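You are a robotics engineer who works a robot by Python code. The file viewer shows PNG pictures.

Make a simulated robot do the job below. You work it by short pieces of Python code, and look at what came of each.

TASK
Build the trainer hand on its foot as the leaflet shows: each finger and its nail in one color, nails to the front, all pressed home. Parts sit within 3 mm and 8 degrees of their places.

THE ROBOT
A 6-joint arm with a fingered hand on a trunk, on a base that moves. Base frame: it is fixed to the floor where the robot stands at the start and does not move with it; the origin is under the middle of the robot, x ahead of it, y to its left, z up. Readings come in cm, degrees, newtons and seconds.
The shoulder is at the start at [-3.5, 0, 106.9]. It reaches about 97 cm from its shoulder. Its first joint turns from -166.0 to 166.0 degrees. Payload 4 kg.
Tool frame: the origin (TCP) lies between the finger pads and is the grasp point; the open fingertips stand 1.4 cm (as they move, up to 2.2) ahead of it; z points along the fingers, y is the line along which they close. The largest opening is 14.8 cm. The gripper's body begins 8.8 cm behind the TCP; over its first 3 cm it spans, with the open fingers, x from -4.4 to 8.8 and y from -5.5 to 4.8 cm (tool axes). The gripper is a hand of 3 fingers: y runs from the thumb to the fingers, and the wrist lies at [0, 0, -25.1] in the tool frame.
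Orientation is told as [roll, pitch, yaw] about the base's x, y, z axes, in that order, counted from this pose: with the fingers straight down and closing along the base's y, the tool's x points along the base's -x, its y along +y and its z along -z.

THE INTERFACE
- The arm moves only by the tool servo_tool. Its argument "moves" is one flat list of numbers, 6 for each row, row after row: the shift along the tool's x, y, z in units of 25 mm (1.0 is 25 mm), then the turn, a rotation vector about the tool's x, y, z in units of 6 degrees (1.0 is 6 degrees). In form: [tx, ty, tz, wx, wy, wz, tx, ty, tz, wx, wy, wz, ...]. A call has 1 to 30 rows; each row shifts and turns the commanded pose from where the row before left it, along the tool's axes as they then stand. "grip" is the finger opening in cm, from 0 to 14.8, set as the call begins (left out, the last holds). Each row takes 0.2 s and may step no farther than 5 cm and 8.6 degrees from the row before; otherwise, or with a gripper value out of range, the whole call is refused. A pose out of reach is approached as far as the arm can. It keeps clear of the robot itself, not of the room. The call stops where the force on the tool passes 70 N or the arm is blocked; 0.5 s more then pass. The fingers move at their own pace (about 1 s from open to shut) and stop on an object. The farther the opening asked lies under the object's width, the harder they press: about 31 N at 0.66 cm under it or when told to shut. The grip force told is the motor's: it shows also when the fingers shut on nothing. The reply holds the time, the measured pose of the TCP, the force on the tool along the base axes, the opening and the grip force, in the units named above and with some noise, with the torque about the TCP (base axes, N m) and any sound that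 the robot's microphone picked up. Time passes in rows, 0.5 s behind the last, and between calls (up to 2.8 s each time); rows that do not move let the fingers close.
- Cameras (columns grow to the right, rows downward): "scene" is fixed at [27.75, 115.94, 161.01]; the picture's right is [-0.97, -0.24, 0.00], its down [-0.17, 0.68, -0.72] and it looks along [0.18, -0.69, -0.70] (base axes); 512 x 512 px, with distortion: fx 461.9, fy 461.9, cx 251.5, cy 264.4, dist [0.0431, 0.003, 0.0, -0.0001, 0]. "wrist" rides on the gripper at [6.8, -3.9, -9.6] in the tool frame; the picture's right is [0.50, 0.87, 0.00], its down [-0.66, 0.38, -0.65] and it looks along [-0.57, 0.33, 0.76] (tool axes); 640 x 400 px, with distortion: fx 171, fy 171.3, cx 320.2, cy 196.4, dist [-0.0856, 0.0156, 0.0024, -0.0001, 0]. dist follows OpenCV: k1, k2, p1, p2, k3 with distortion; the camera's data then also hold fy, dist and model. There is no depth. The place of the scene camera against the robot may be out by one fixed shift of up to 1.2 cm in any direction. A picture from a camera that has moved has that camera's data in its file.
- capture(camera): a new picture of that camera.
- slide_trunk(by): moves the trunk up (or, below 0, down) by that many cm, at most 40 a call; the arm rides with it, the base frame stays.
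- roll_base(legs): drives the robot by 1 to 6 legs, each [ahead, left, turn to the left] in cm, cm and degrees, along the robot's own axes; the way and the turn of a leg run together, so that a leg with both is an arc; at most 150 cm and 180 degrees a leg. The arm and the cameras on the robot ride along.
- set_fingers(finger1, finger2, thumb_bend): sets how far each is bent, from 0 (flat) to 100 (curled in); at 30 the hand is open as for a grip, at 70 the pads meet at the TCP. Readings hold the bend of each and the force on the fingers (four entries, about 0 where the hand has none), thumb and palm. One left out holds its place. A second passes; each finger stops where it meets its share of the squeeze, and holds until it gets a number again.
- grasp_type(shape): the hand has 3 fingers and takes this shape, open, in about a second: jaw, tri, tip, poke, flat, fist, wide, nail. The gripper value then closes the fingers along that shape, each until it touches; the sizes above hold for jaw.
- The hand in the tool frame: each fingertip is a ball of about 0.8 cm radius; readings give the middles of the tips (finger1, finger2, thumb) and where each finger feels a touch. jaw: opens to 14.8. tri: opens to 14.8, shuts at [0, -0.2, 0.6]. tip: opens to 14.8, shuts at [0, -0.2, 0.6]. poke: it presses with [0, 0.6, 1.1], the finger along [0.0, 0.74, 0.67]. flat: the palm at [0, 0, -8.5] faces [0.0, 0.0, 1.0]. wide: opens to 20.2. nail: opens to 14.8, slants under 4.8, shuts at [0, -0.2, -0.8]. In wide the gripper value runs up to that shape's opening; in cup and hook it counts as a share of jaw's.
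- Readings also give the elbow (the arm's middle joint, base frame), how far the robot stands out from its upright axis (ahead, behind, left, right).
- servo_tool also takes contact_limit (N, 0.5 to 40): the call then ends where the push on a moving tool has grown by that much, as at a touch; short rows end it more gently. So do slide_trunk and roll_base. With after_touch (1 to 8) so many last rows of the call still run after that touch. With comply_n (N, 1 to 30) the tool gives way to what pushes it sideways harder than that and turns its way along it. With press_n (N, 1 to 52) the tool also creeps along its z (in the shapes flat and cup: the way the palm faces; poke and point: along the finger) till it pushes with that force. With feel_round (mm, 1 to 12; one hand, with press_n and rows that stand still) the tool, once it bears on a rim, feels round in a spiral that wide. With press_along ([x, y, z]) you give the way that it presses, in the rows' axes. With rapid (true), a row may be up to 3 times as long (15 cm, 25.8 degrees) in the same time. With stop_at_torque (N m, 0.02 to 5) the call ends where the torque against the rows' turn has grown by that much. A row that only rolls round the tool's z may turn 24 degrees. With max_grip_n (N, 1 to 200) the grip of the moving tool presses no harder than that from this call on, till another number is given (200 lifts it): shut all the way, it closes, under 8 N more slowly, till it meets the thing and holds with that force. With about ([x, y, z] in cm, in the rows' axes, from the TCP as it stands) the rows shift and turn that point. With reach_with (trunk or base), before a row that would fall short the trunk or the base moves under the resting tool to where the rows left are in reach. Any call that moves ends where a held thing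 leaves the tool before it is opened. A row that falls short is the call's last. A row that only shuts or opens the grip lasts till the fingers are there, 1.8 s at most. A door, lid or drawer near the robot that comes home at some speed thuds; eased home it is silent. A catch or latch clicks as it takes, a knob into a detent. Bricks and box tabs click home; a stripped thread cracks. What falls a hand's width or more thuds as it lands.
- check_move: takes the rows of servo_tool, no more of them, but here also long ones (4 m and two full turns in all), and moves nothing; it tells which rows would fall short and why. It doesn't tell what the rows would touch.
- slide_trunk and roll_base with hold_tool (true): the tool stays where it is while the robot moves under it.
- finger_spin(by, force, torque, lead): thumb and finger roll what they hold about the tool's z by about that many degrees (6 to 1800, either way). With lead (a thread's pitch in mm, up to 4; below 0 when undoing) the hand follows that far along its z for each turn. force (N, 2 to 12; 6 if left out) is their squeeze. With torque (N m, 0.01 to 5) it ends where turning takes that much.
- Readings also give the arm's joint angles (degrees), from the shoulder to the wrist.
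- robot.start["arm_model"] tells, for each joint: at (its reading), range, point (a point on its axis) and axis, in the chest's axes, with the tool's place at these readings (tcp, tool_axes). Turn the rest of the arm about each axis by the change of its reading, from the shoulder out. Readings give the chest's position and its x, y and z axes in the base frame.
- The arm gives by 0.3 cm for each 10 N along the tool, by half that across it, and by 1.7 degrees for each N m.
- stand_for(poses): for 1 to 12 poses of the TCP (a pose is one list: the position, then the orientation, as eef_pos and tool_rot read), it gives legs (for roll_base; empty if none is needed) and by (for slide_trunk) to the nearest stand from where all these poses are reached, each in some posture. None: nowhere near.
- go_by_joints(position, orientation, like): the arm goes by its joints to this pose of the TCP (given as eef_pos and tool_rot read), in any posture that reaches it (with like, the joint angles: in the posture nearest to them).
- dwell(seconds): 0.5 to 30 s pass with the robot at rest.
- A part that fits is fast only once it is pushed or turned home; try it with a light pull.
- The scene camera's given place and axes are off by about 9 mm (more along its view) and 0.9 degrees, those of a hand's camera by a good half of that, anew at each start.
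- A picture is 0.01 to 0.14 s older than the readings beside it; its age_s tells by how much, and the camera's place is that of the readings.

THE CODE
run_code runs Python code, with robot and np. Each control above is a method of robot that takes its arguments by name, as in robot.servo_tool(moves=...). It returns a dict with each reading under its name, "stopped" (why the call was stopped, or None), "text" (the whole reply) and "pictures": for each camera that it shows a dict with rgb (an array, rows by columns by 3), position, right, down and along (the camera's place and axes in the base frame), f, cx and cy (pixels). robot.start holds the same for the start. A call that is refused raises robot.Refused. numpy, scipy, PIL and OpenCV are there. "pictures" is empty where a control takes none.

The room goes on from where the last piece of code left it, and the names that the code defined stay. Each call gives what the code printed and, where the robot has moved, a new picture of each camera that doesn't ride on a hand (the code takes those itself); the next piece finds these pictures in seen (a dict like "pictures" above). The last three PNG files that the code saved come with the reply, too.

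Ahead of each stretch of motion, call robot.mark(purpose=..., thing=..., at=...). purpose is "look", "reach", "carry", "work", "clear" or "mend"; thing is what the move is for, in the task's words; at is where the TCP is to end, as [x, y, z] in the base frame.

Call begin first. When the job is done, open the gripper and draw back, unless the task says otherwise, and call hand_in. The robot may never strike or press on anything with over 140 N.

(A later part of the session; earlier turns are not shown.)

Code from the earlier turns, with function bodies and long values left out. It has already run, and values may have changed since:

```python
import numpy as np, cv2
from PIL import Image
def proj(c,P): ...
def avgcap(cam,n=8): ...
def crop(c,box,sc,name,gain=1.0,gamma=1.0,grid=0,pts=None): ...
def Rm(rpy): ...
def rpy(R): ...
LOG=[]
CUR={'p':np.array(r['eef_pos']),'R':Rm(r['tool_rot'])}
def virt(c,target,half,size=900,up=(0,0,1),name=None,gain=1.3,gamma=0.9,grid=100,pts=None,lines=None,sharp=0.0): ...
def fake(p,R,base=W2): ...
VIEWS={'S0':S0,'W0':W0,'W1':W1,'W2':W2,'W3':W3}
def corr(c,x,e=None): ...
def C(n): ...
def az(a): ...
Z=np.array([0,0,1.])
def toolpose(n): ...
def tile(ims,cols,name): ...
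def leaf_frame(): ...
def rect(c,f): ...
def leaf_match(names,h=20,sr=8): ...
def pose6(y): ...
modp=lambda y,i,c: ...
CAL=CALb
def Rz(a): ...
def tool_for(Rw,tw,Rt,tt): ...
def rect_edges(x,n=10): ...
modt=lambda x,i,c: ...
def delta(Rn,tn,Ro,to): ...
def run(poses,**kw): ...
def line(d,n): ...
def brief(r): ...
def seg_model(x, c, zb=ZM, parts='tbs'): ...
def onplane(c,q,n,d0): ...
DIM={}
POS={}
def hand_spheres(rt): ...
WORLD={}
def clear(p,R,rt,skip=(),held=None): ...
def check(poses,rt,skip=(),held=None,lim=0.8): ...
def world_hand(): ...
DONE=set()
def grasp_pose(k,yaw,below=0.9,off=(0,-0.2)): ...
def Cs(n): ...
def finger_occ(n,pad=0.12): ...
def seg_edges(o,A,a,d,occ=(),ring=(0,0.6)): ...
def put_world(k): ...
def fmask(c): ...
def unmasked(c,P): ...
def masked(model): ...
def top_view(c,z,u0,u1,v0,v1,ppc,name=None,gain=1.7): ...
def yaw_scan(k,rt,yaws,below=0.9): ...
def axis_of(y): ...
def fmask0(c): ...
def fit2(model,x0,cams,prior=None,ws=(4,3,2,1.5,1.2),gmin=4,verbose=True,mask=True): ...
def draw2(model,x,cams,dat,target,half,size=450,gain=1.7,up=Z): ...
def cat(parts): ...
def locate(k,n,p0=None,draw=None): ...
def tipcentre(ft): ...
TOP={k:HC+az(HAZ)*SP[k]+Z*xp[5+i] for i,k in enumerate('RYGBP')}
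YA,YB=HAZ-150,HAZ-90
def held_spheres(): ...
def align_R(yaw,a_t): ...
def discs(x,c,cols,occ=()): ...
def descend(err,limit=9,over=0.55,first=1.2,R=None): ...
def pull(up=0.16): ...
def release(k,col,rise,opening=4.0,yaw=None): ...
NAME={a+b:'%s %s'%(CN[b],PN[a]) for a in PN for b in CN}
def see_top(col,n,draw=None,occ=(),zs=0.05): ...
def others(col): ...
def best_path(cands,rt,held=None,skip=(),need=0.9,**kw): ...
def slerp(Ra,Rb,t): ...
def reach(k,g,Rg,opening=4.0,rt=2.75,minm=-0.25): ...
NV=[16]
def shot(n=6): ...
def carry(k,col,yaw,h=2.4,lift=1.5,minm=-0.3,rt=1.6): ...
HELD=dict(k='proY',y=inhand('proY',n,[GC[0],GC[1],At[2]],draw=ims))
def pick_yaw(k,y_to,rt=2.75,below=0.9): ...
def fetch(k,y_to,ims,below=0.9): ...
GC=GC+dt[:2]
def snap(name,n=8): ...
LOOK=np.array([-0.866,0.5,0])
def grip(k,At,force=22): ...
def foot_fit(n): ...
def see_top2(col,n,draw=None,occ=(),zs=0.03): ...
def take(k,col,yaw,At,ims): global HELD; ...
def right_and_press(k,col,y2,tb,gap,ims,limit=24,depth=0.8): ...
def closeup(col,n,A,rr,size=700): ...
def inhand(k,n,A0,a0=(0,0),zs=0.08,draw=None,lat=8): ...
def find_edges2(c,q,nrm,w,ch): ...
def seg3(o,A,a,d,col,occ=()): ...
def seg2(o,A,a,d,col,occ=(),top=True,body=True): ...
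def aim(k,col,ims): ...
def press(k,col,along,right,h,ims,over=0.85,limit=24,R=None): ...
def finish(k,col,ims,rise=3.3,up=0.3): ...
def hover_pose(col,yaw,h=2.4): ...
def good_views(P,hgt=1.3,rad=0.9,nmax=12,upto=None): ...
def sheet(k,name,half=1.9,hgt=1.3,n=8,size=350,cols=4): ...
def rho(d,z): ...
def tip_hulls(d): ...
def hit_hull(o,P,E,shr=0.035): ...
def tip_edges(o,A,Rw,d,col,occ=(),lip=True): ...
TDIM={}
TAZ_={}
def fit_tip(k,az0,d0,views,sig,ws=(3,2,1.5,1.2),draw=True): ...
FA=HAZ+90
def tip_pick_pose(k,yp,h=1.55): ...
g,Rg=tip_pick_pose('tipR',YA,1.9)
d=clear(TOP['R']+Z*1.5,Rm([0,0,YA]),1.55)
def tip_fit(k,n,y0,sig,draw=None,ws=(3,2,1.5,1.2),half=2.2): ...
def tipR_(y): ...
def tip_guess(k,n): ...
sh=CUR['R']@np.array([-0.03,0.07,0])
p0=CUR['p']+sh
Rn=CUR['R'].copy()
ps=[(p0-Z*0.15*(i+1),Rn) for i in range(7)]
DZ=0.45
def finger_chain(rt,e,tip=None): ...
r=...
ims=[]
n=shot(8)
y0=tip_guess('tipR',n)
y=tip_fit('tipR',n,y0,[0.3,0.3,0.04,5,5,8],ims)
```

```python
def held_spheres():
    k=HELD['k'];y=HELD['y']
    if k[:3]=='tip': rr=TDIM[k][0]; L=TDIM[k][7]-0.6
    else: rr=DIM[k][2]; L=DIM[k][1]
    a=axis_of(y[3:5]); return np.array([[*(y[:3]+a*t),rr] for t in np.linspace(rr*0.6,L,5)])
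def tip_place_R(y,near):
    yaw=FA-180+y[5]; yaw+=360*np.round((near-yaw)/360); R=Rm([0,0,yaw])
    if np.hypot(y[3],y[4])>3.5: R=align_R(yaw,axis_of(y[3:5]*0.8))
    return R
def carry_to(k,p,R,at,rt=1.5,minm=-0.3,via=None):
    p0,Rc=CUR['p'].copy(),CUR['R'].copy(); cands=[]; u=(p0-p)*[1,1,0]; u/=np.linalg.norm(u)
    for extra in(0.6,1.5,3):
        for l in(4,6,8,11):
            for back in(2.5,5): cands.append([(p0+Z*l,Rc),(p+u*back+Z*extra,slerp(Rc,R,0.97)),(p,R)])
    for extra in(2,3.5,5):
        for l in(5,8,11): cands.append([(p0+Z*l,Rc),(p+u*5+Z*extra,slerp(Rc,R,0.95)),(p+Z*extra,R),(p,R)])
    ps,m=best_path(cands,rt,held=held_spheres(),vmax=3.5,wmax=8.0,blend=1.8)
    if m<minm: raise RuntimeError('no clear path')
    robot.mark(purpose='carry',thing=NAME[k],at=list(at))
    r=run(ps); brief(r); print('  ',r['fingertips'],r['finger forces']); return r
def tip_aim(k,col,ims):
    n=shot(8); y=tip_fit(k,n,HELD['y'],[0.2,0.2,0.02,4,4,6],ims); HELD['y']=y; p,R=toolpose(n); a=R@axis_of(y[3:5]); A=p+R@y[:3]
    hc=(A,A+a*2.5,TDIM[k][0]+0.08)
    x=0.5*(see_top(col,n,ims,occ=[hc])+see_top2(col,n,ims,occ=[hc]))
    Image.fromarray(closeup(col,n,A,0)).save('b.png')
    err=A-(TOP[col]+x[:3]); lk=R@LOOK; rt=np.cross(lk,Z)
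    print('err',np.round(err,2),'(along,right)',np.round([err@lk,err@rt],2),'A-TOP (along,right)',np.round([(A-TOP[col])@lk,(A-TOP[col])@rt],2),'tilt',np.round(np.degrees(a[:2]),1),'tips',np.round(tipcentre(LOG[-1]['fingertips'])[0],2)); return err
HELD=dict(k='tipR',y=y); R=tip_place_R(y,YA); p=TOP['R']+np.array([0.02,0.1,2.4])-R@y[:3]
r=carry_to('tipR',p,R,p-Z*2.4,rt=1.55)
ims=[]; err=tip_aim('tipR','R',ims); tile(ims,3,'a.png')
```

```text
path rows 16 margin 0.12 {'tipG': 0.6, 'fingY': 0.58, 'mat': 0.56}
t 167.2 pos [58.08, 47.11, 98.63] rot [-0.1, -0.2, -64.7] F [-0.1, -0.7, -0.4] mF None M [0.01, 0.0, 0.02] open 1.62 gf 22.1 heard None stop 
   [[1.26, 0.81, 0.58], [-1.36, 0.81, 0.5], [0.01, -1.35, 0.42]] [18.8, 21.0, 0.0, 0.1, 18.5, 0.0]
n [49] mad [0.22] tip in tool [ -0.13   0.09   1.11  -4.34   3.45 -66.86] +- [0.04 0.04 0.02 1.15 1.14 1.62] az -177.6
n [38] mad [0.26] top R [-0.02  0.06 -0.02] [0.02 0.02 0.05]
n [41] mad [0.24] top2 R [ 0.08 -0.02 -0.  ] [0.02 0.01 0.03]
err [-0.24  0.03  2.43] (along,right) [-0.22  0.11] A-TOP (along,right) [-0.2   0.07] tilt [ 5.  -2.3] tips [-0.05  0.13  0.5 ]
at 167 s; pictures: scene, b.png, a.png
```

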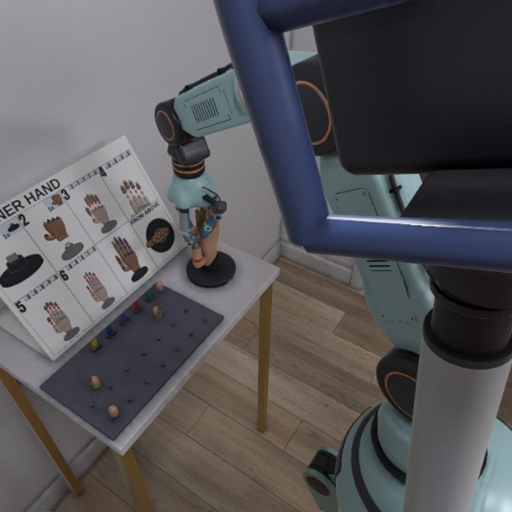

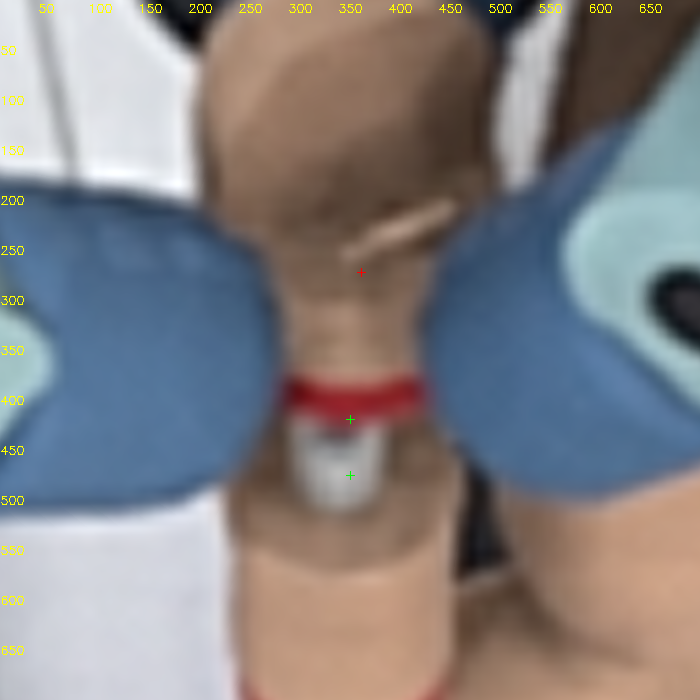

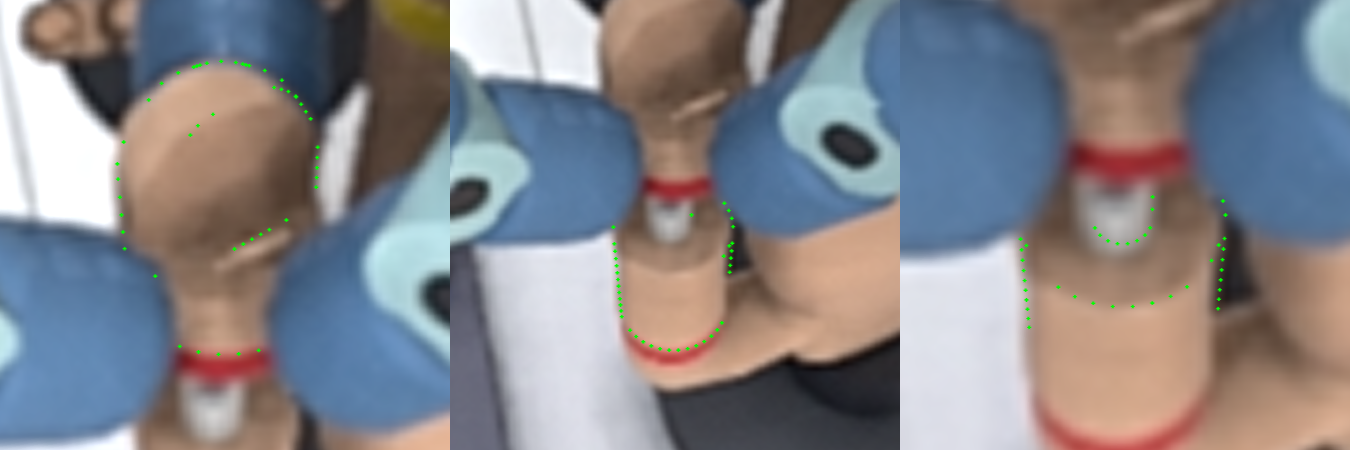

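```python
def tview(n,ctr=(0,0.1,-0.2),half=1.8,size=650,gain=1.8,gamma=0.8,y=None,k=None,norm=True):
    c=dict(corr(fake(np.zeros(3),np.eye(3)),CAL['w'])); c['rgb']=VIEWS[n]['rgb']
    v=virt(c,np.array(ctr),half,size,up=-Z,gain=gain,gamma=gamma,grid=0,sharp=1.0); o=v['img']
    if norm:
        lab=cv2.cvtColor(o,cv2.COLOR_RGB2LAB); lab[...,0]=cv2.createCLAHE(3.0,(3,3)).apply(lab[...,0]); o=cv2.cvtColor(lab,cv2.COLOR_LAB2RGB)
    if y is not None:
        P,_,vis,_,_=tip_edges(c['position'],y[:3],tipR_(y),TDIM[k],k[-1])
        for q in proj(v,P[vis]): cv2.circle(o,(int(q[0]*8),int(q[1]*8)),10,(0,255,0),-1,cv2.LINE_AA,3)
    for x in range(50,size,50):
        cv2.putText(o,str(x),(x-12,12),0,0.4,(255,255,0),1); cv2.putText(o,str(x),(0,x+4),0,0.4,(255,255,0),1)
    return o
nA,nB='W%d'%(NV[0]-1),'W%d'%NV[0]; yA=np.array([-0.16,0.27,1.12,-0.69,-1.25,-57.6])
tile([tview(nA),tview(nB),tview(nA,y=yA,k='tipR'),tview(nB,y=yA,k='tipR')],2,'a.png')
```

```text
at 167 s; pictures: a.png
```

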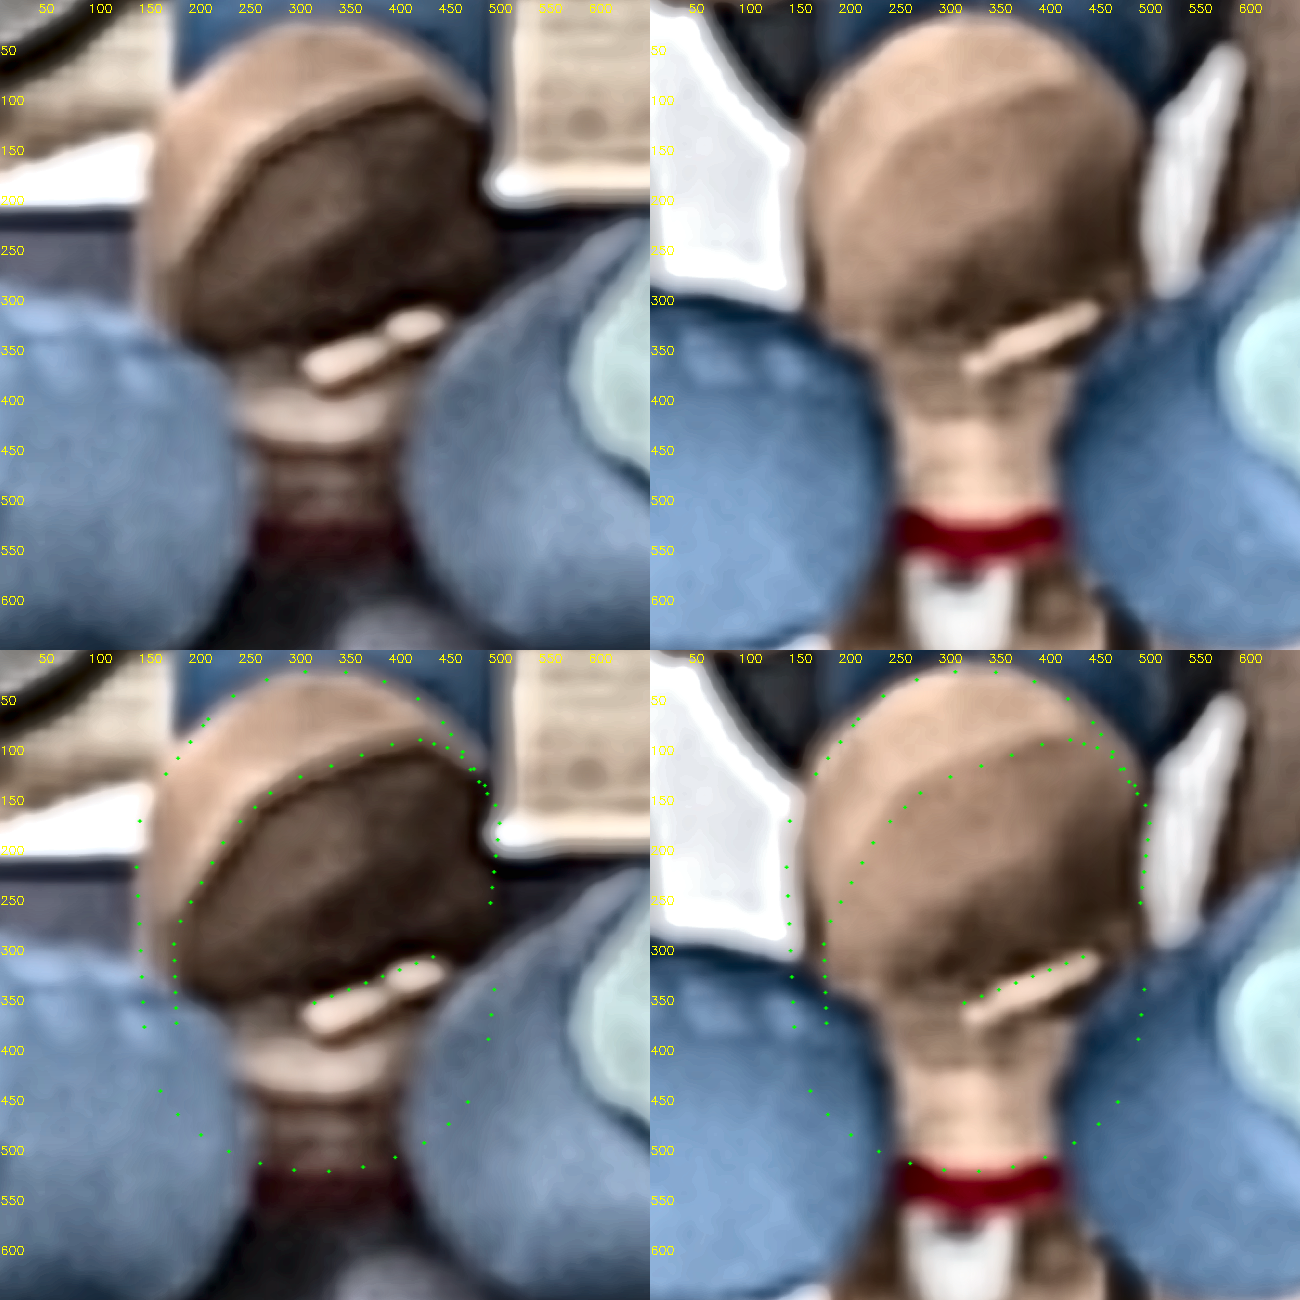

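```python
def tip_press(k,col,along,right,h,ims,dyaw=0,over=0.85,limit=24):
    lk=CUR['R']@LOOK; lk[2]=0; lk/=np.linalg.norm(lk); err=lk*along+np.cross(lk,Z)*right+Z*h
    R=Rz(dyaw)@CUR['R']; err=err+(R-CUR['R'])@HELD['y'][:3]
    check([(CUR['p']-err,R)],tipcentre(LOG[-1]['fingertips'])[1])
    robot.mark(purpose='work',thing=NAME[k],at=list(CUR['p']-err))
    r=descend(err,limit=limit,over=over,R=R)
    n=shot(6); ims.append(tview(n,y=HELD['y'],k=k)); ims.append(closeup(col,n,TOP[col],0,650))
    return r.get('heard')
HELD['y']=np.array([-0.15,0.24,1.12,-0.69,-1.25,-59.0]); ims=[]
h=tip_press('tipR','R',-0.12,0.04,2.43,ims,dyaw=-1.3); tile(ims,2,'a.png')
```

```text
clearance {'fingR': 0.15, 'fingY': 0.56, 'fingG': 0.22, 'palm': 0.29}
t 169.4 pos [58.38, 46.99, 95.67] rot [0.1, -0.1, -65.7] F [-0.2, 2.2, 7.9] mF None M [0.0, -0.01, -0.02] open 1.7 gf 22.0 heard snap stop 
   above seat by -0.53 cmd -0.85 [21.2, 21.2, 0.0, 0.0, 18.8, 0.0] [[1.18, 0.55, 0.35], [-1.36, 0.81, 0.5], [0.01, -1.35, 0.42]]
at 169 s; pictures: scene, a.png
```

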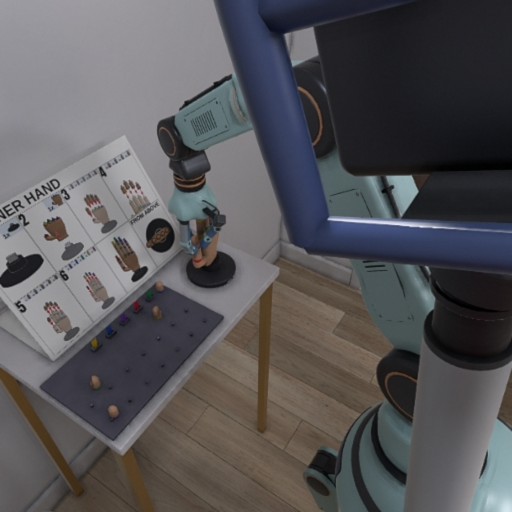

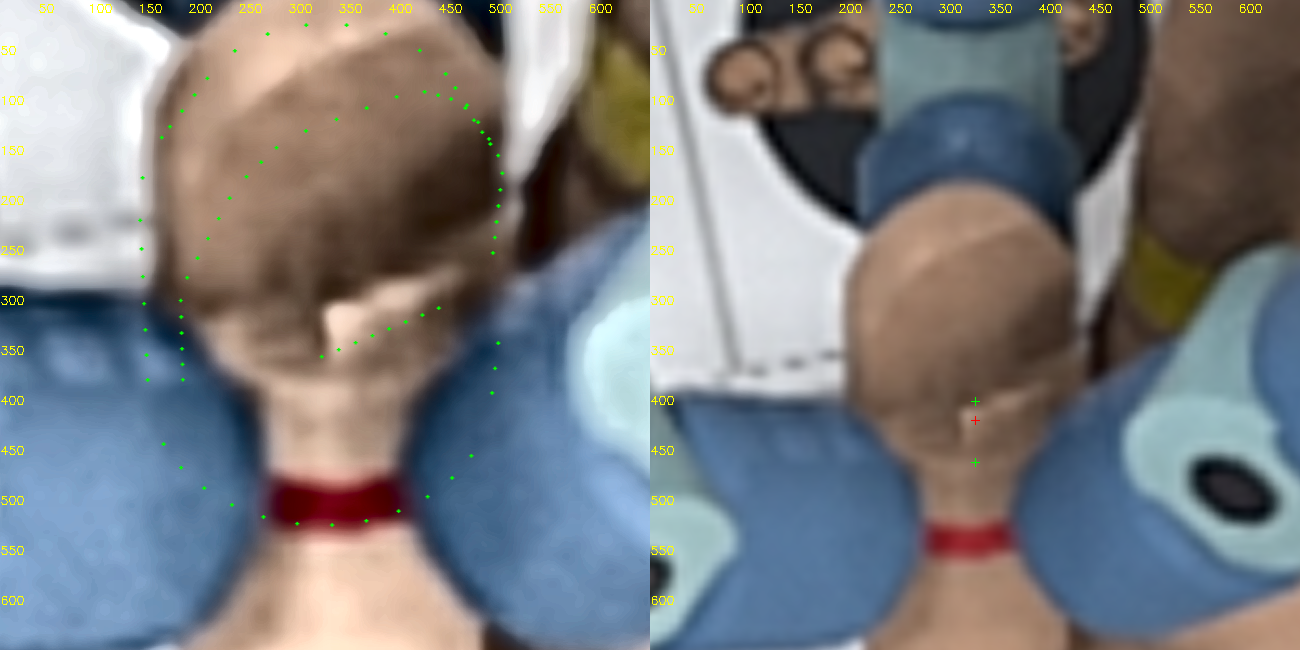

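```python
TIPW={}
def tip_world(col,names,ims=None,a0=None):
    k='tip'+col; cams=[C(n) for n in names]; nv=len(cams); oc=others(col)
    m=lambda x,i,c:tip_edges(c['position'],SEAT[col]+x[:3]+x[4+3*i:7+3*i],Rz(x[3]),TDIM[k],col,occ=oc)
    x0=np.r_[0,0.08,0,FA if a0 is None else a0,np.zeros(3*nv)]
    x,sd,dat=fit2(m,x0,cams,prior=lambda x:np.r_[(x[:4]-x0[:4])/np.array([0.3,0.3,0.1,10]),x[4:]/0.06],ws=(3,2,1.5,1.2),gmin=2.5)
    print('placed',k,np.round(x[:3],2),'turn off front',round(x[3]-FA,1),'+-',round(sd[3],1))
    if ims is not None: ims+=draw2(m,x,cams,dat,SEAT[col]+Z*1.4,2.2,450,gain=1.6)
    return x
SEAT={}
def tip_finish(k,col,ims,rise,up=0.27,opening=3.3):
    z=LOG[-1]['eef_pos'][2]; robot.mark(purpose='work',thing=NAME[k],at=[*CUR['p'][:2],z+up])
    r=pull(up)
    if r['mean force'][2]>-0.7 or r['eef_pos'][2]-z>0.3: raise RuntimeError('pull did not hold')
    r=release(k,col,rise,opening=opening); SEAT[col]=TOP[col].copy(); TOP[col]=TOP[col]+Z*TDIM[k][7]; DONE.add(col); world_hand()
    n=shot(8); TIPW[col]=[n]; return tip_world(col,[n],ims)
ims=[]; x=tip_finish('tipR','R',ims,4.2,up=0.22); ims.append(virt(C('W%d'%NV[0]),SEAT['R']+Z*1.4,2.2,450,gain=1.5,grid=0,sharp=1)['img']); tile(ims,2,'a.png')
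```

```text
t 170.7 pos [58.29, 46.94, 95.91] rot [0.0, -0.1, -65.7] F [-0.2, 0.4, -2.5] mF [0.29, 0.8, -1.67] M [0.02, 0.0, -0.02] open 1.69 gf 22.2 heard None stop 
   rose 0.24
t 172.5 pos [58.3, 46.91, 99.99] rot [0.1, -0.1, -65.7] F [-0.8, 0.4, -0.1] mF None M [0.0, 0.01, -0.01] open 3.35 gf 0.0 heard None stop 
n [68] mad [0.28] placed tipR [-0.   -0.01 -0.04] turn off front -9.4 +- 1.0
at 173 s; pictures: scene, a.png
```

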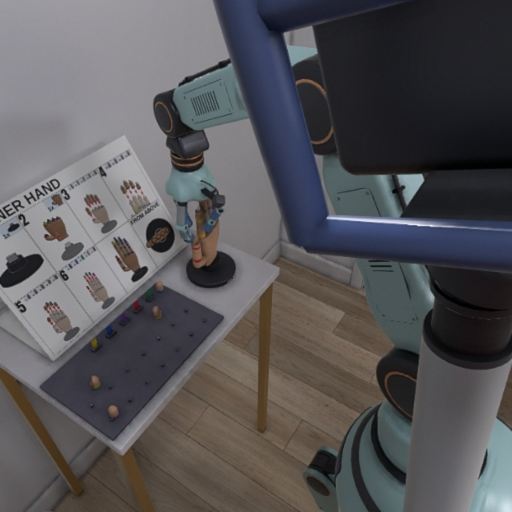

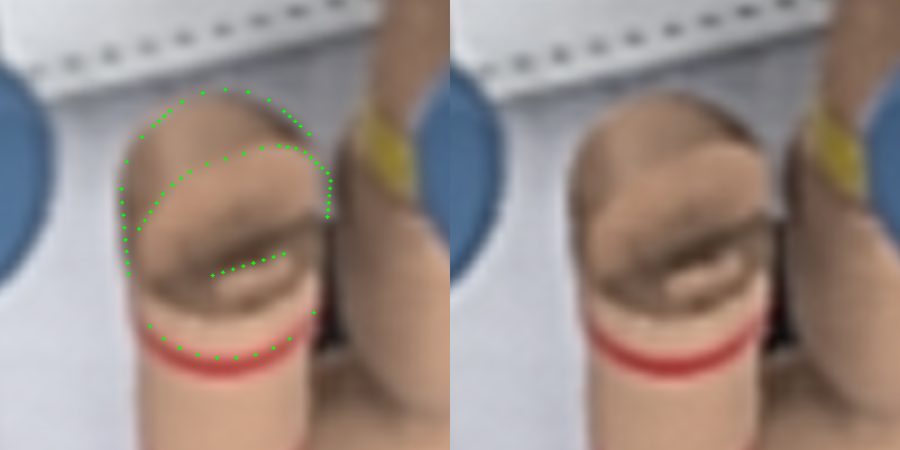

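```python
def wview(c,ctr,half=1.6,size=460,A=None,azim=None,k=None,clip=4.0,gain=1.4):
    v=virt(c,ctr,half,size,gain=gain,gamma=0.9,grid=0,sharp=1.0); o=v['img']
    lab=cv2.cvtColor(o,cv2.COLOR_RGB2LAB); m=lab[size//5:-size//5,size//4:-size//4,0]; lo,hi=np.percentile(m,[1,97]); lab[...,0]=np.clip((lab[...,0].astype(float)-lo)/(hi-lo)*200+30,0,255); o=cv2.cvtColor(lab,cv2.COLOR_LAB2RGB)
    if A is not None:
        d=TDIM[k]; Rw=Rz(azim); w=np.sqrt(d[0]**2-d[3]**2); zs=np.linspace(d[2],d[7],25); ww=np.sqrt(np.maximum(rho(d,zs)**2-d[3]**2,0))
        arch=np.vstack([np.c_[0*zs+d[3],ww,zs],np.c_[0*zs+d[3],-ww,zs][::-1],[[d[3],w,d[2]]]]); lip=np.array([[d[9],-d[10],d[11]],[d[9],d[10],d[11]],[d[9]+.13,d[10],d[11]],[d[9]+.13,-d[10],d[11]],[d[9],-d[10],d[11]]])
        for L in(arch,lip): cv2.polylines(o,[np.round(proj(v,A+L@Rw.T)*8).astype(np.int32)],False,(0,255,0),1,cv2.LINE_AA,3)
        cv2.putText(o,'%+.0f'%(azim-FA),(5,18),0,0.6,(255,255,0),2)
    return o
n='W%d'%NV[0]; VIEWS[n]['rgb']=avgcap('wrist',24)['rgb']; c=C(n); A=SEAT['R']+np.array([0,-0.01,-0.04]); VIEWS['Sb']=avgcap('scene',24)
ims=[wview(c,A+Z*1.6)]+[wview(c,A+Z*1.6,A=A,azim=FA+d,k='tipR') for d in(0,-5,-10)]
c2=C('W%d'%(NV[0]-1)); ims+=[wview(c2,A+Z*1.6),wview(C('Sb'),A+Z*1.6,half=2.5)]
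tile(ims,3,'a.png')
```

```text
at 173 s; pictures: a.png
```

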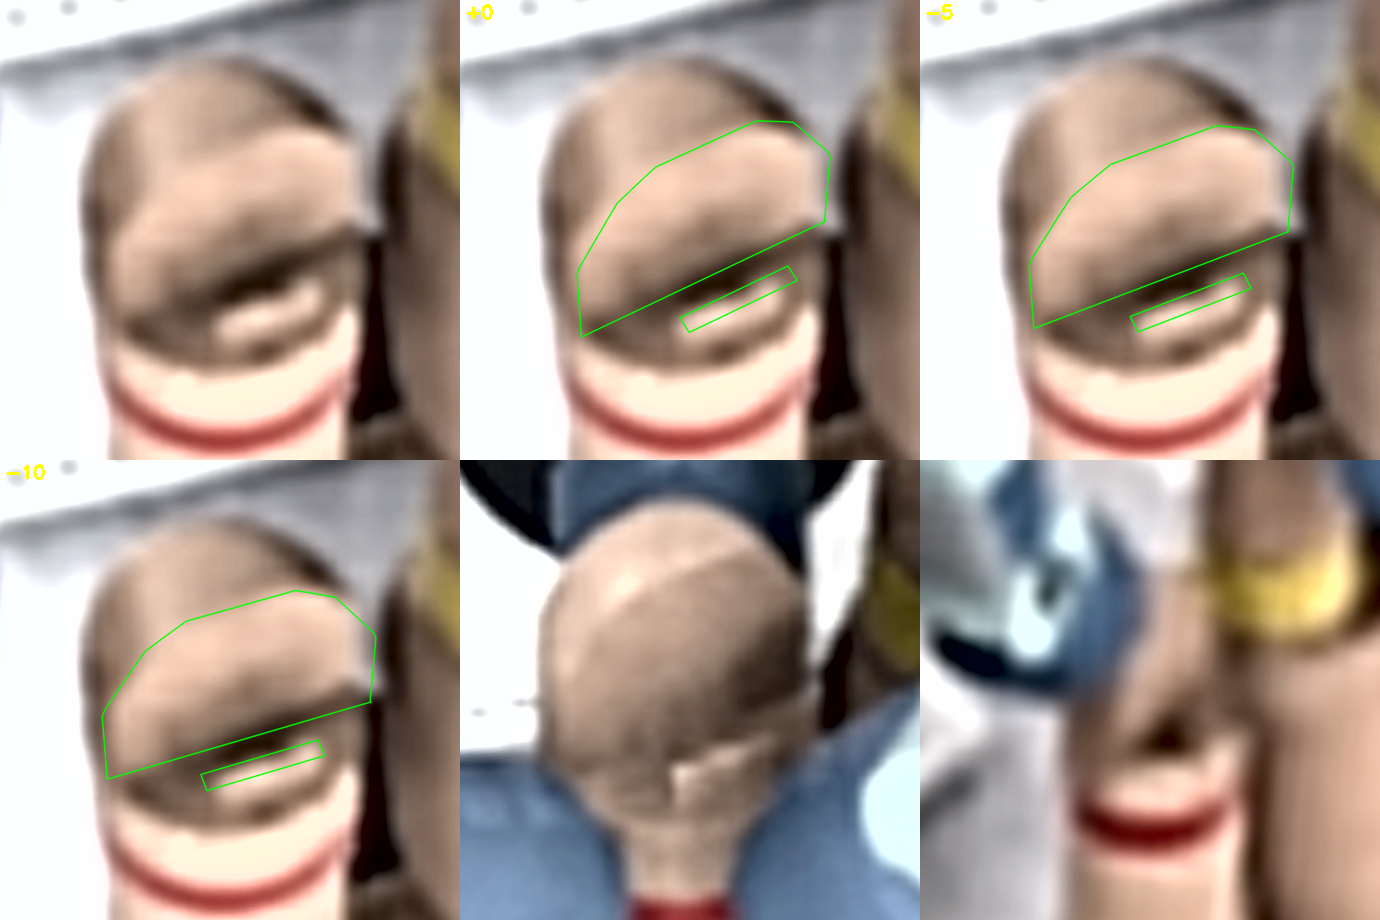

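```python
HT=1.15
def tip_fetch(k,yp,ims,opening=3.0,dy=0):
    g,Rg=tip_pick_pose(k,yp+dy,HT+0.2); r=reach(k,g,Rg,opening=opening,rt=(opening+1.5)/2)
    n=shot(8); y0=tip_guess(k,n); print(np.round(y0,2)); y=tip_fit(k,n,y0,[0.3,0.3,0.04,0.1,0.1,8],ims); ims.append(tview(n,y=y,k=k,size=450)); crop(C(n),(0,0,640,400),1.6,'b.png',gain=1.4); return y
ims=[]; y=tip_fetch('tipY',YA,ims); tile(ims,2,'a.png')
```

```text
path rows 8 margin 0.12 {'tipY': 0.51, 'nailR': 0.26, 'mat': 0.53}
t 174.5 pos [64.62, 57.89, 84.55] rot [0.2, -0.1, -49.6] F [-0.4, 0.7, 0.3] mF None M [0.02, -0.04, 0.01] open 2.95 gf 0.0 heard None stop 
[ -0.     0.01   1.28   0.     0.   -60.14]
n [65] mad [0.19] tip in tool [  0.09  -0.06   1.26   0.     0.   -58.56] +- [0.02 0.01 0.03 0.1  0.1  1.27] az -171.0
at 175 s; pictures: scene, b.png, a.png
```

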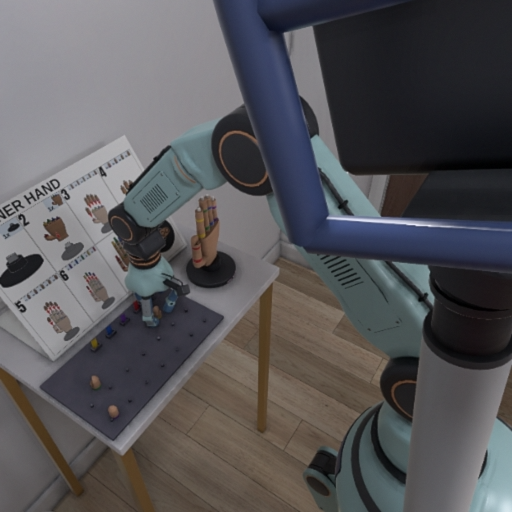

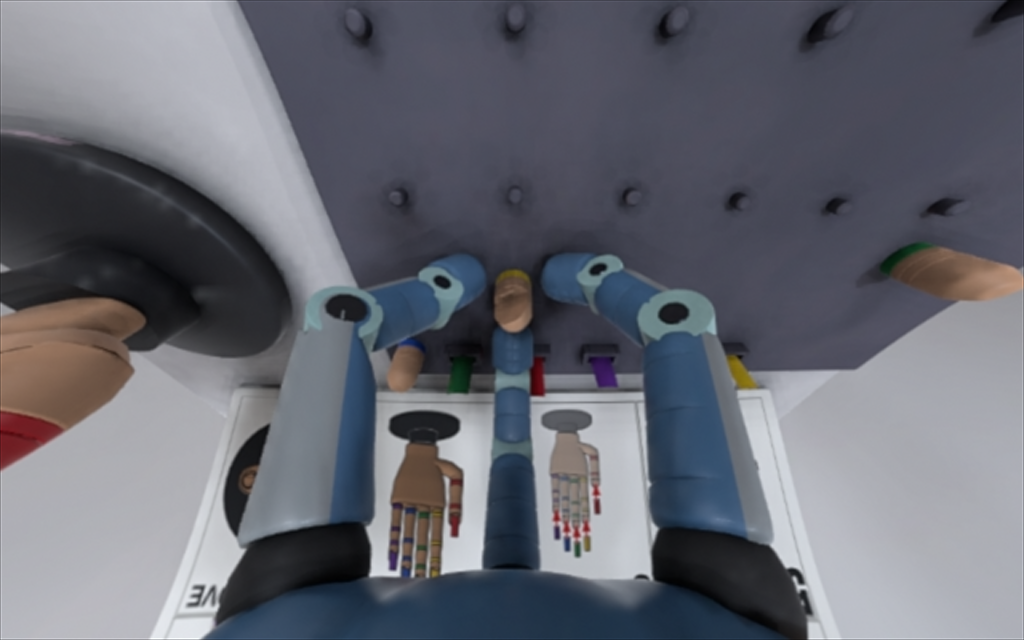

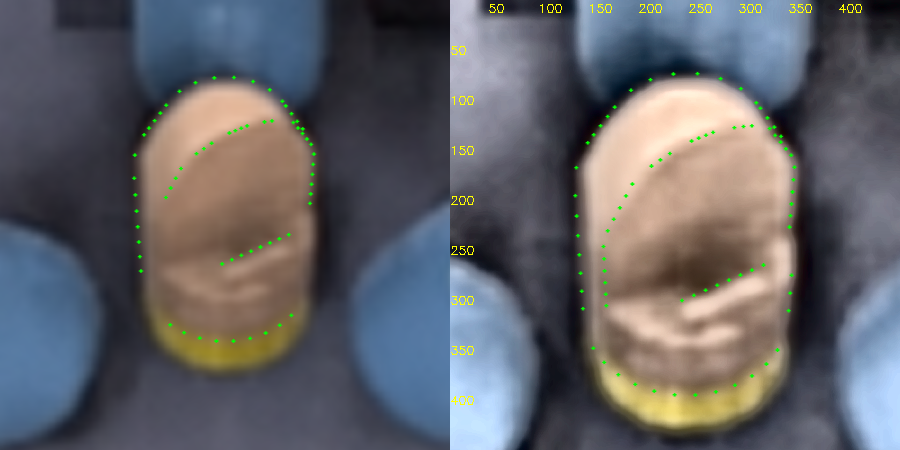

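```python
def tip_grip(k,y,ims,force=24,zt=1.17):
    d=np.r_[y[:2]-GC,y[2]-zt]; d[:2]*=0.7 if np.linalg.norm(d[:2])>0.12 else 0
    r=run(line(CUR['R']@d,1)*6,grip=0.0,max_grip_n=force); brief(r)
    if r['grasp_force']<8: r=run(line(Z*0,1)); brief(r)
    print(r['fingertips'],r['finger forces'],r.get('touch')); WORLD.pop(k)
    n=shot(10); y0=tip_guess(k,n); y0[5]=0.5*(y0[5]+y[5]); y0[2]=0.5*(y0[2]+zt); print(np.round(y0,2),'tips',np.round(tipcentre(r['fingertips'])[0],2))
    y2=tip_fit(k,n,y0,[0.3,0.3,0.03,2,2,4],ims); ims.append(tview(n,y=y2,k=k,size=450)); return y2
ims=[]; y2=tip_grip('tipY',y,ims); tile(ims,2,'a.png')
```

```text
t 176.0 pos [64.3, 57.89, 84.43] rot [0.2, -0.1, -49.6] F [0.8, 0.5, 0.6] mF [-0.14, 0.03, 0.37] M [0.0, 0.0, -0.01] open 1.31 gf 24.0 heard None stop 
[[1.08, 0.58, 0.46], [-1.3, 0.82, 0.47], [0.06, -1.15, 0.51]] [21.0, 21.8, 0.0, 0.0, 21.9, 0.0] [[0.67, 0.4, 0.47], [-0.89, 0.46, 0.47], [-0.06, -0.67, 0.39]]
[ -0.1    0.16   1.2    0.     0.   -59.35] tips [-0.17  0.15  0.48]
n [51] mad [0.23] tip in tool [ -0.25   0.15   1.19  -1.71   3.12 -58.08] +- [0.05 0.04 0.03 1.18 0.94 1.58] az -171.5
at 176 s; pictures: scene, a.png
```

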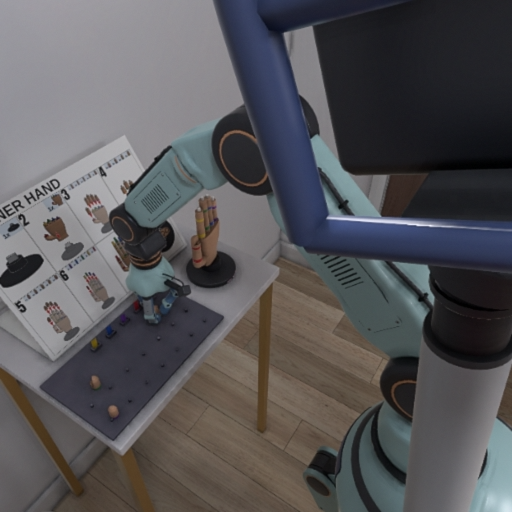

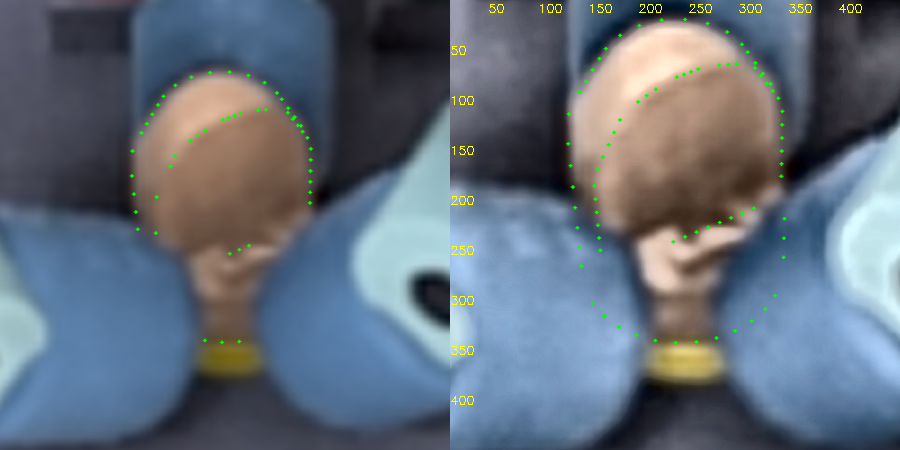

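```python
def tip_aim(k,col,ims):
    n=shot(10); y=HELD['y']; yf=tip_fit(k,n,y,[0.2,0.2,0.02,1.5,1.5,2]); ims.append(tview(n,y=y,k=k,size=450)); p,R=toolpose(n); a=R@axis_of(y[3:5]); A=p+R@y[:3]
    hc=(A,A+a*2.5,TDIM[k][0]+0.08)
    x=0.5*(see_top(col,n,ims,occ=[hc])+see_top2(col,n,ims,occ=[hc]))
    Image.fromarray(closeup(col,n,A,0)).save('b.png')
    err=A-(TOP[col]+x[:3]); lk=R@LOOK; rt=np.cross(lk,Z)
    print('err',np.round(err,2),'(along,right)',np.round([err@lk,err@rt],2),'A-TOP (along,right)',np.round([(A-TOP[col])@lk,(A-TOP[col])@rt],2),'tilt',np.round(np.degrees(a[:2]),1),'tips',np.round(tipcentre(LOG[-1]['fingertips'])[0],2)); return err
y2=np.array([-0.23,0.16,1.19,0.0,2.0,-58.3]); HELD=dict(k='tipY',y=y2); R=tip_place_R(y2,YA); R=align_R(rpy(R)[2]+0.7,axis_of([0.4,1.3])); p=TOP['Y']+np.array([0.02,0.1,2.4])-R@y2[:3]
r=carry_to('tipY',p,R,p-Z*2.4,rt=1.35)
ims=[]; err=tip_aim('tipY','Y',ims); n='W%d'%NV[0]; A=SEAT['R']+np.array([0,0.05,-0.04])
ims+=[wview(C(n),A+Z*1.6,size=450)]+[wview(C(n),A+Z*1.6,A=A,azim=FA+d,k='tipR',size=450) for d in(0,-5)]; tile(ims,3,'a.png')
```

```text
path rows 10 margin 0.32 {'mat': 0.65}
t 178.4 pos [57.98, 44.27, 106.47] rot [1.3, 0.4, -64.7] F [-0.2, -0.4, -0.5] mF None M [0.02, -0.03, -0.04] open 1.31 gf 23.4 heard None stop 
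   [[0.99, 0.63, 0.46], [-1.3, 0.82, 0.47], [0.06, -1.15, 0.51]] [20.8, 22.6, 0.0, 0.0, 21.3, 0.0]
n [51] mad [0.26] tip in tool [ -0.28   0.13   1.19  -1.41   3.79 -58.26] +- [0.03 0.03 0.02 0.9  0.82 1.3 ] az 173.6
n [49] mad [0.41] top Y [0.01 0.06 0.01] [0.03 0.02 0.05]
n [48] mad [0.36] top2 Y [-0.02  0.06 -0.  ] [0.02 0.01 0.03]
err [ 0.06 -0.03  2.41] (along,right) [ 0.08 -0.01] A-TOP (along,right) [ 0.04 -0.06] tilt [ 0.8 -0.1] tips [-0.21  0.12  0.48]
at 178 s; pictures: scene, b.png, a.png
```

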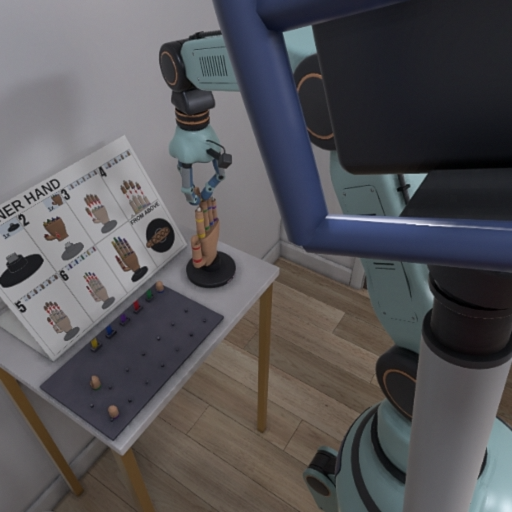

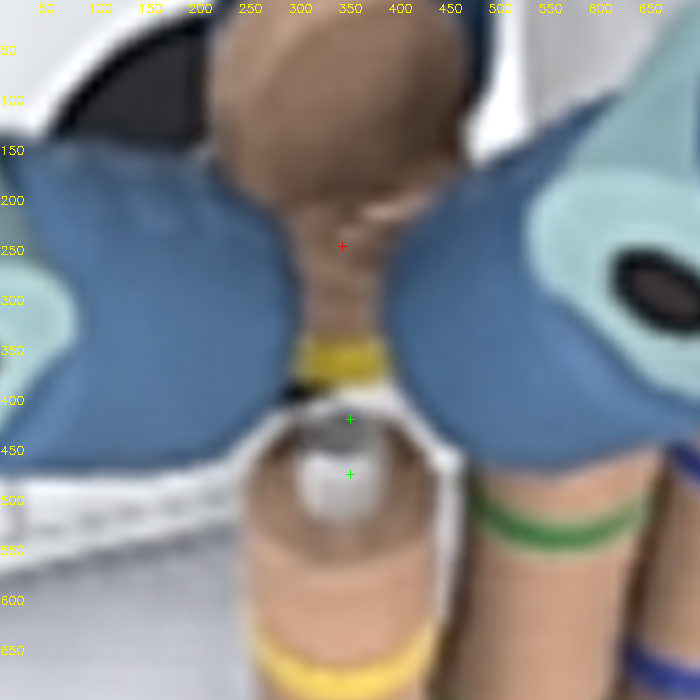

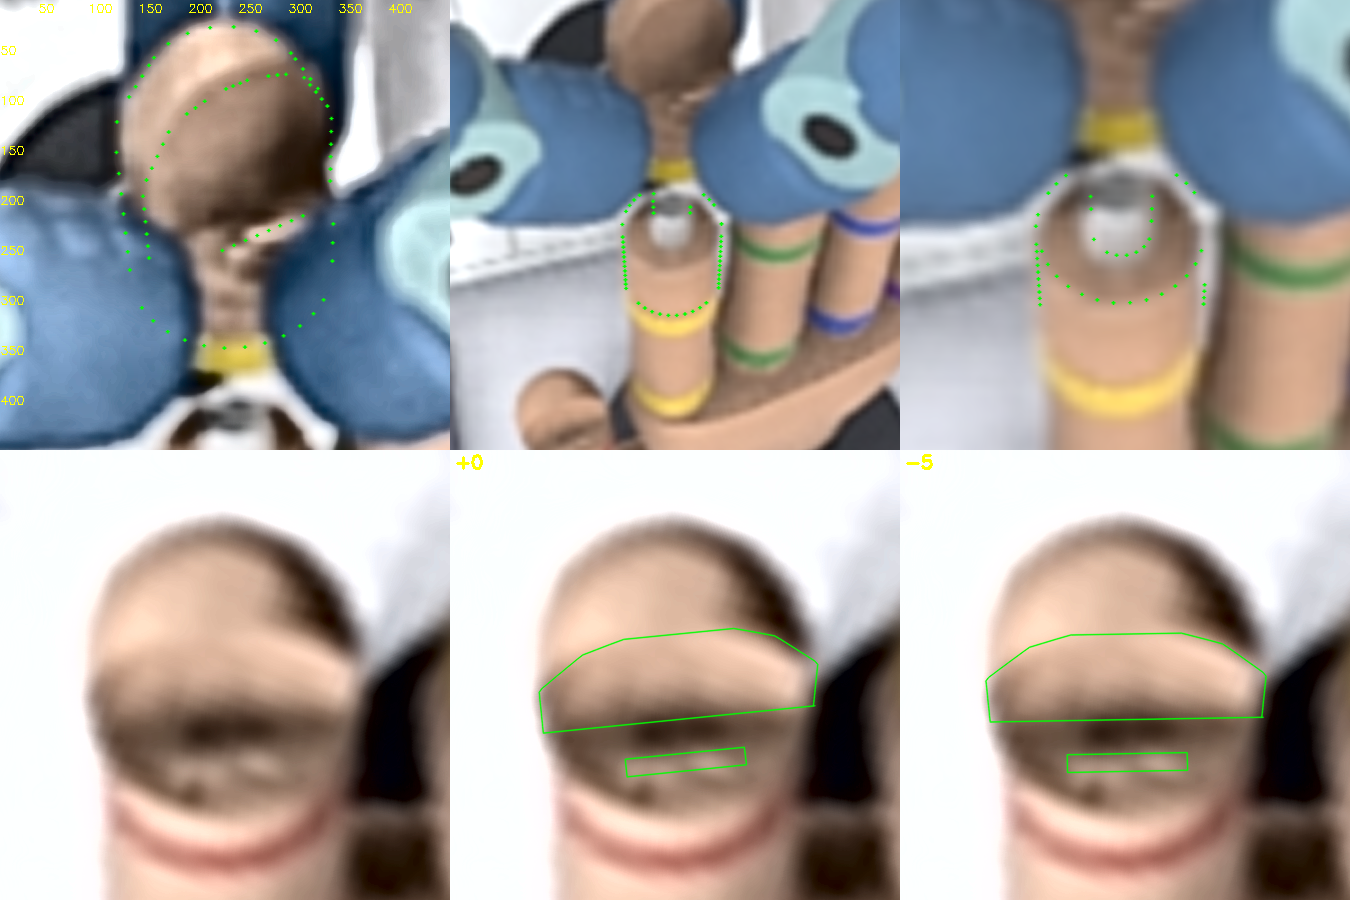

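```python
ims=[]; h=tip_press('tipY','Y',0.13,0.02,2.41,ims,dyaw=1.0,over=0.8); tile(ims,2,'a.png')
```

```text
clearance {'fingY': -0.24, 'fingG': 0.3}
t 180.7 pos [57.87, 44.41, 103.72] rot [1.2, 0.1, -63.6] F [0.7, -0.8, 10.8] mF None M [-0.02, -0.02, 0.02] open 1.36 gf 24.0 heard snap stop 
   above seat by -0.34 cmd -0.8 [23.6, 27.0, 0.1, 0.1, 22.5, 0.0] [[1.06, 0.6, 0.45], [-1.16, 0.82, 0.49], [0.06, -1.15, 0.51]]
at 181 s; pictures: scene, a.png
```

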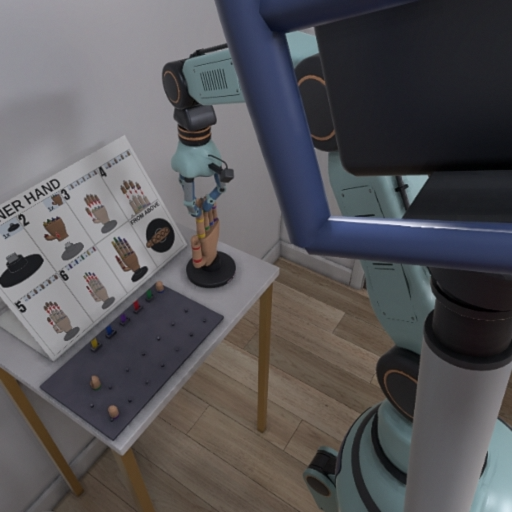

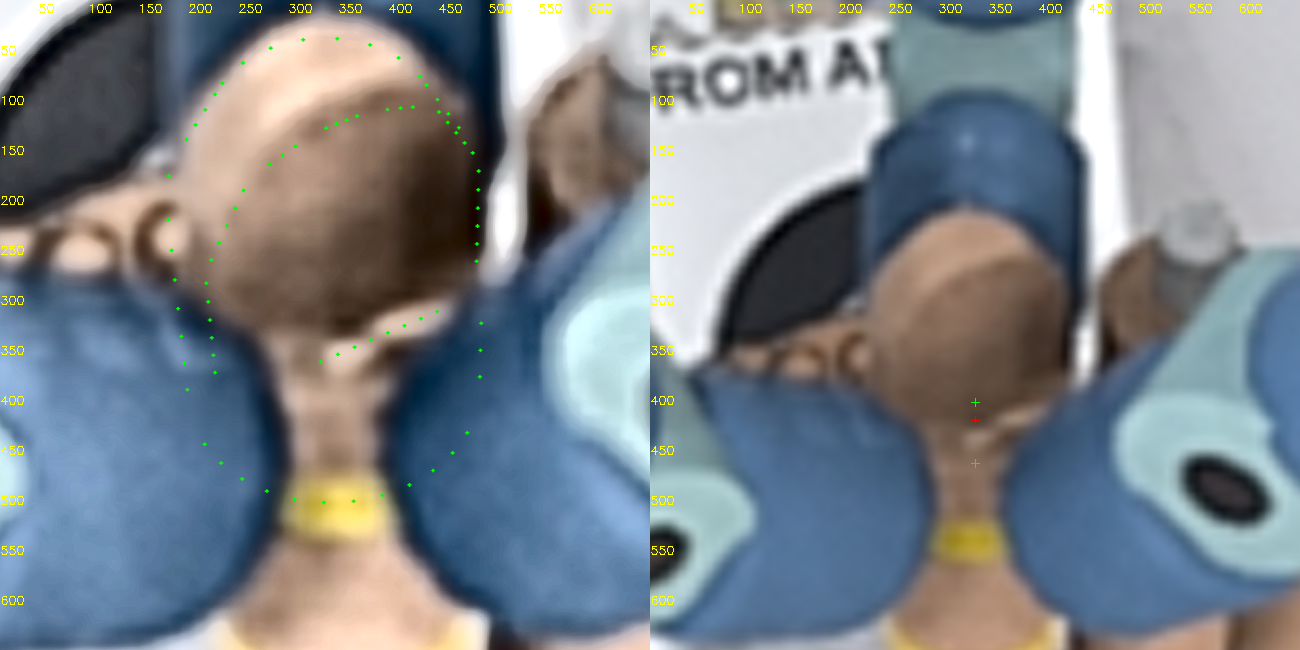

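```python
def turn_sheet(col,n,x,offs=(5,0,-5)):
    A=SEAT[col]+x[:3]; c=C(n); return [wview(c,A+Z*1.6,size=450)]+[wview(c,A+Z*1.6,A=A,azim=FA+d,k='tip'+col,size=450) for d in offs]
ims=[]; x=tip_finish('tipY','Y',ims,4.0,up=0.27); ims+=turn_sheet('Y','W%d'%NV[0],x); tile(ims,3,'c.png')
ims=[]; y=tip_fetch('tipG',YB,ims); tile(ims,2,'a.png')
```

```text
t 181.5 pos [57.9, 44.34, 103.86] rot [1.2, 0.3, -63.7] F [2.1, 0.0, -0.6] mF [0.81, -0.73, -0.68] M [0.0, -0.01, 0.01] open 1.4 gf 23.8 heard None stop 
   rose 0.14
Traceback (most recent call last):
  File "code89", line 4, in <module>
    ims=[]; x=tip_finish('tipY','Y',ims,4.0,up=0.27); ims+=turn_sheet('Y','W%d'%NV[0],x); tile(ims,3,'c.png')
              ~~~~~~~~~~^^^^^^^^^^^^^^^^^^^^^^^^^^^^
  File "code83", line 15, in tip_finish
    if r['mean force'][2]>-0.7 or r['eef_pos'][2]-z>0.3: raise RuntimeError('pull did not hold')
                                                         ^^^^^^^^^^^^^^^^^^^^^^^^^^^^^^^^^^^^^^^
RuntimeError: pull did not hold
at 182 s; pictures: scene
```

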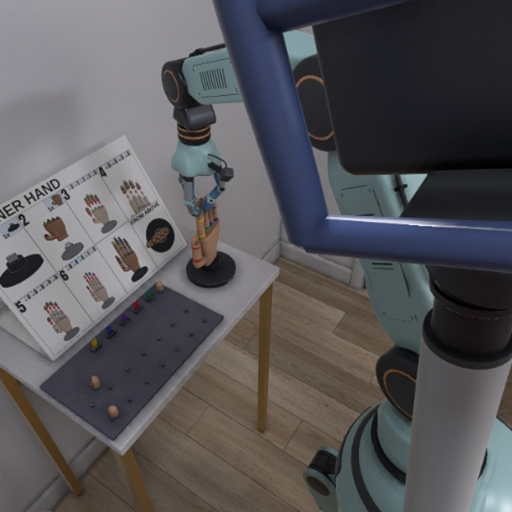

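```python
ims=[]; x=tip_finish('tipY','Y',ims,3.9,up=CUR['p'][2]+0.17-LOG[-1]['eef_pos'][2]); ims+=turn_sheet('Y','W%d'%NV[0],x); tile(ims,3,'c.png')
ims=[]; y=tip_fetch('tipG',YB,ims); tile(ims,2,'a.png')
```

```text
t 182.8 pos [57.92, 44.4, 103.95] rot [1.2, 0.3, -63.6] F [0.1, 1.0, -4.3] mF [0.36, 0.01, -5.12] M [0.0, 0.01, 0.02] open 1.4 gf 24.2 heard None stop 
   rose 0.09
t 185.1 pos [57.84, 44.48, 108.0] rot [1.2, 0.2, -63.6] F [0.1, 0.1, 0.1] mF None M [0.0, 0.02, -0.02] open 3.33 gf 0.0 heard None stop 
n [51] mad [0.2] placed tipY [-0.05  0.06 -0.12] turn off front -15.2 +- 2.5
path rows 14 margin 0.02 {'tipG': 0.49, 'mat': 0.53}
t 188.4 pos [68.89, 76.74, 84.53] rot [0.1, 0.0, -142.6] F [-0.8, 0.6, 0.1] mF None M [0.0, -0.03, 0.02] open 3.08 gf 0.1 heard None stop 
[0.04 0.06 1.33 0.   0.   0.16]
n [67] mad [0.18] tip in tool [ 0.03  0.06  1.29 -0.02  0.01  3.63] +- [0.02 0.01 0.03 0.1  0.1  1.21] az 33.8
at 188 s; pictures: scene, c.png, b.png, a.png
```

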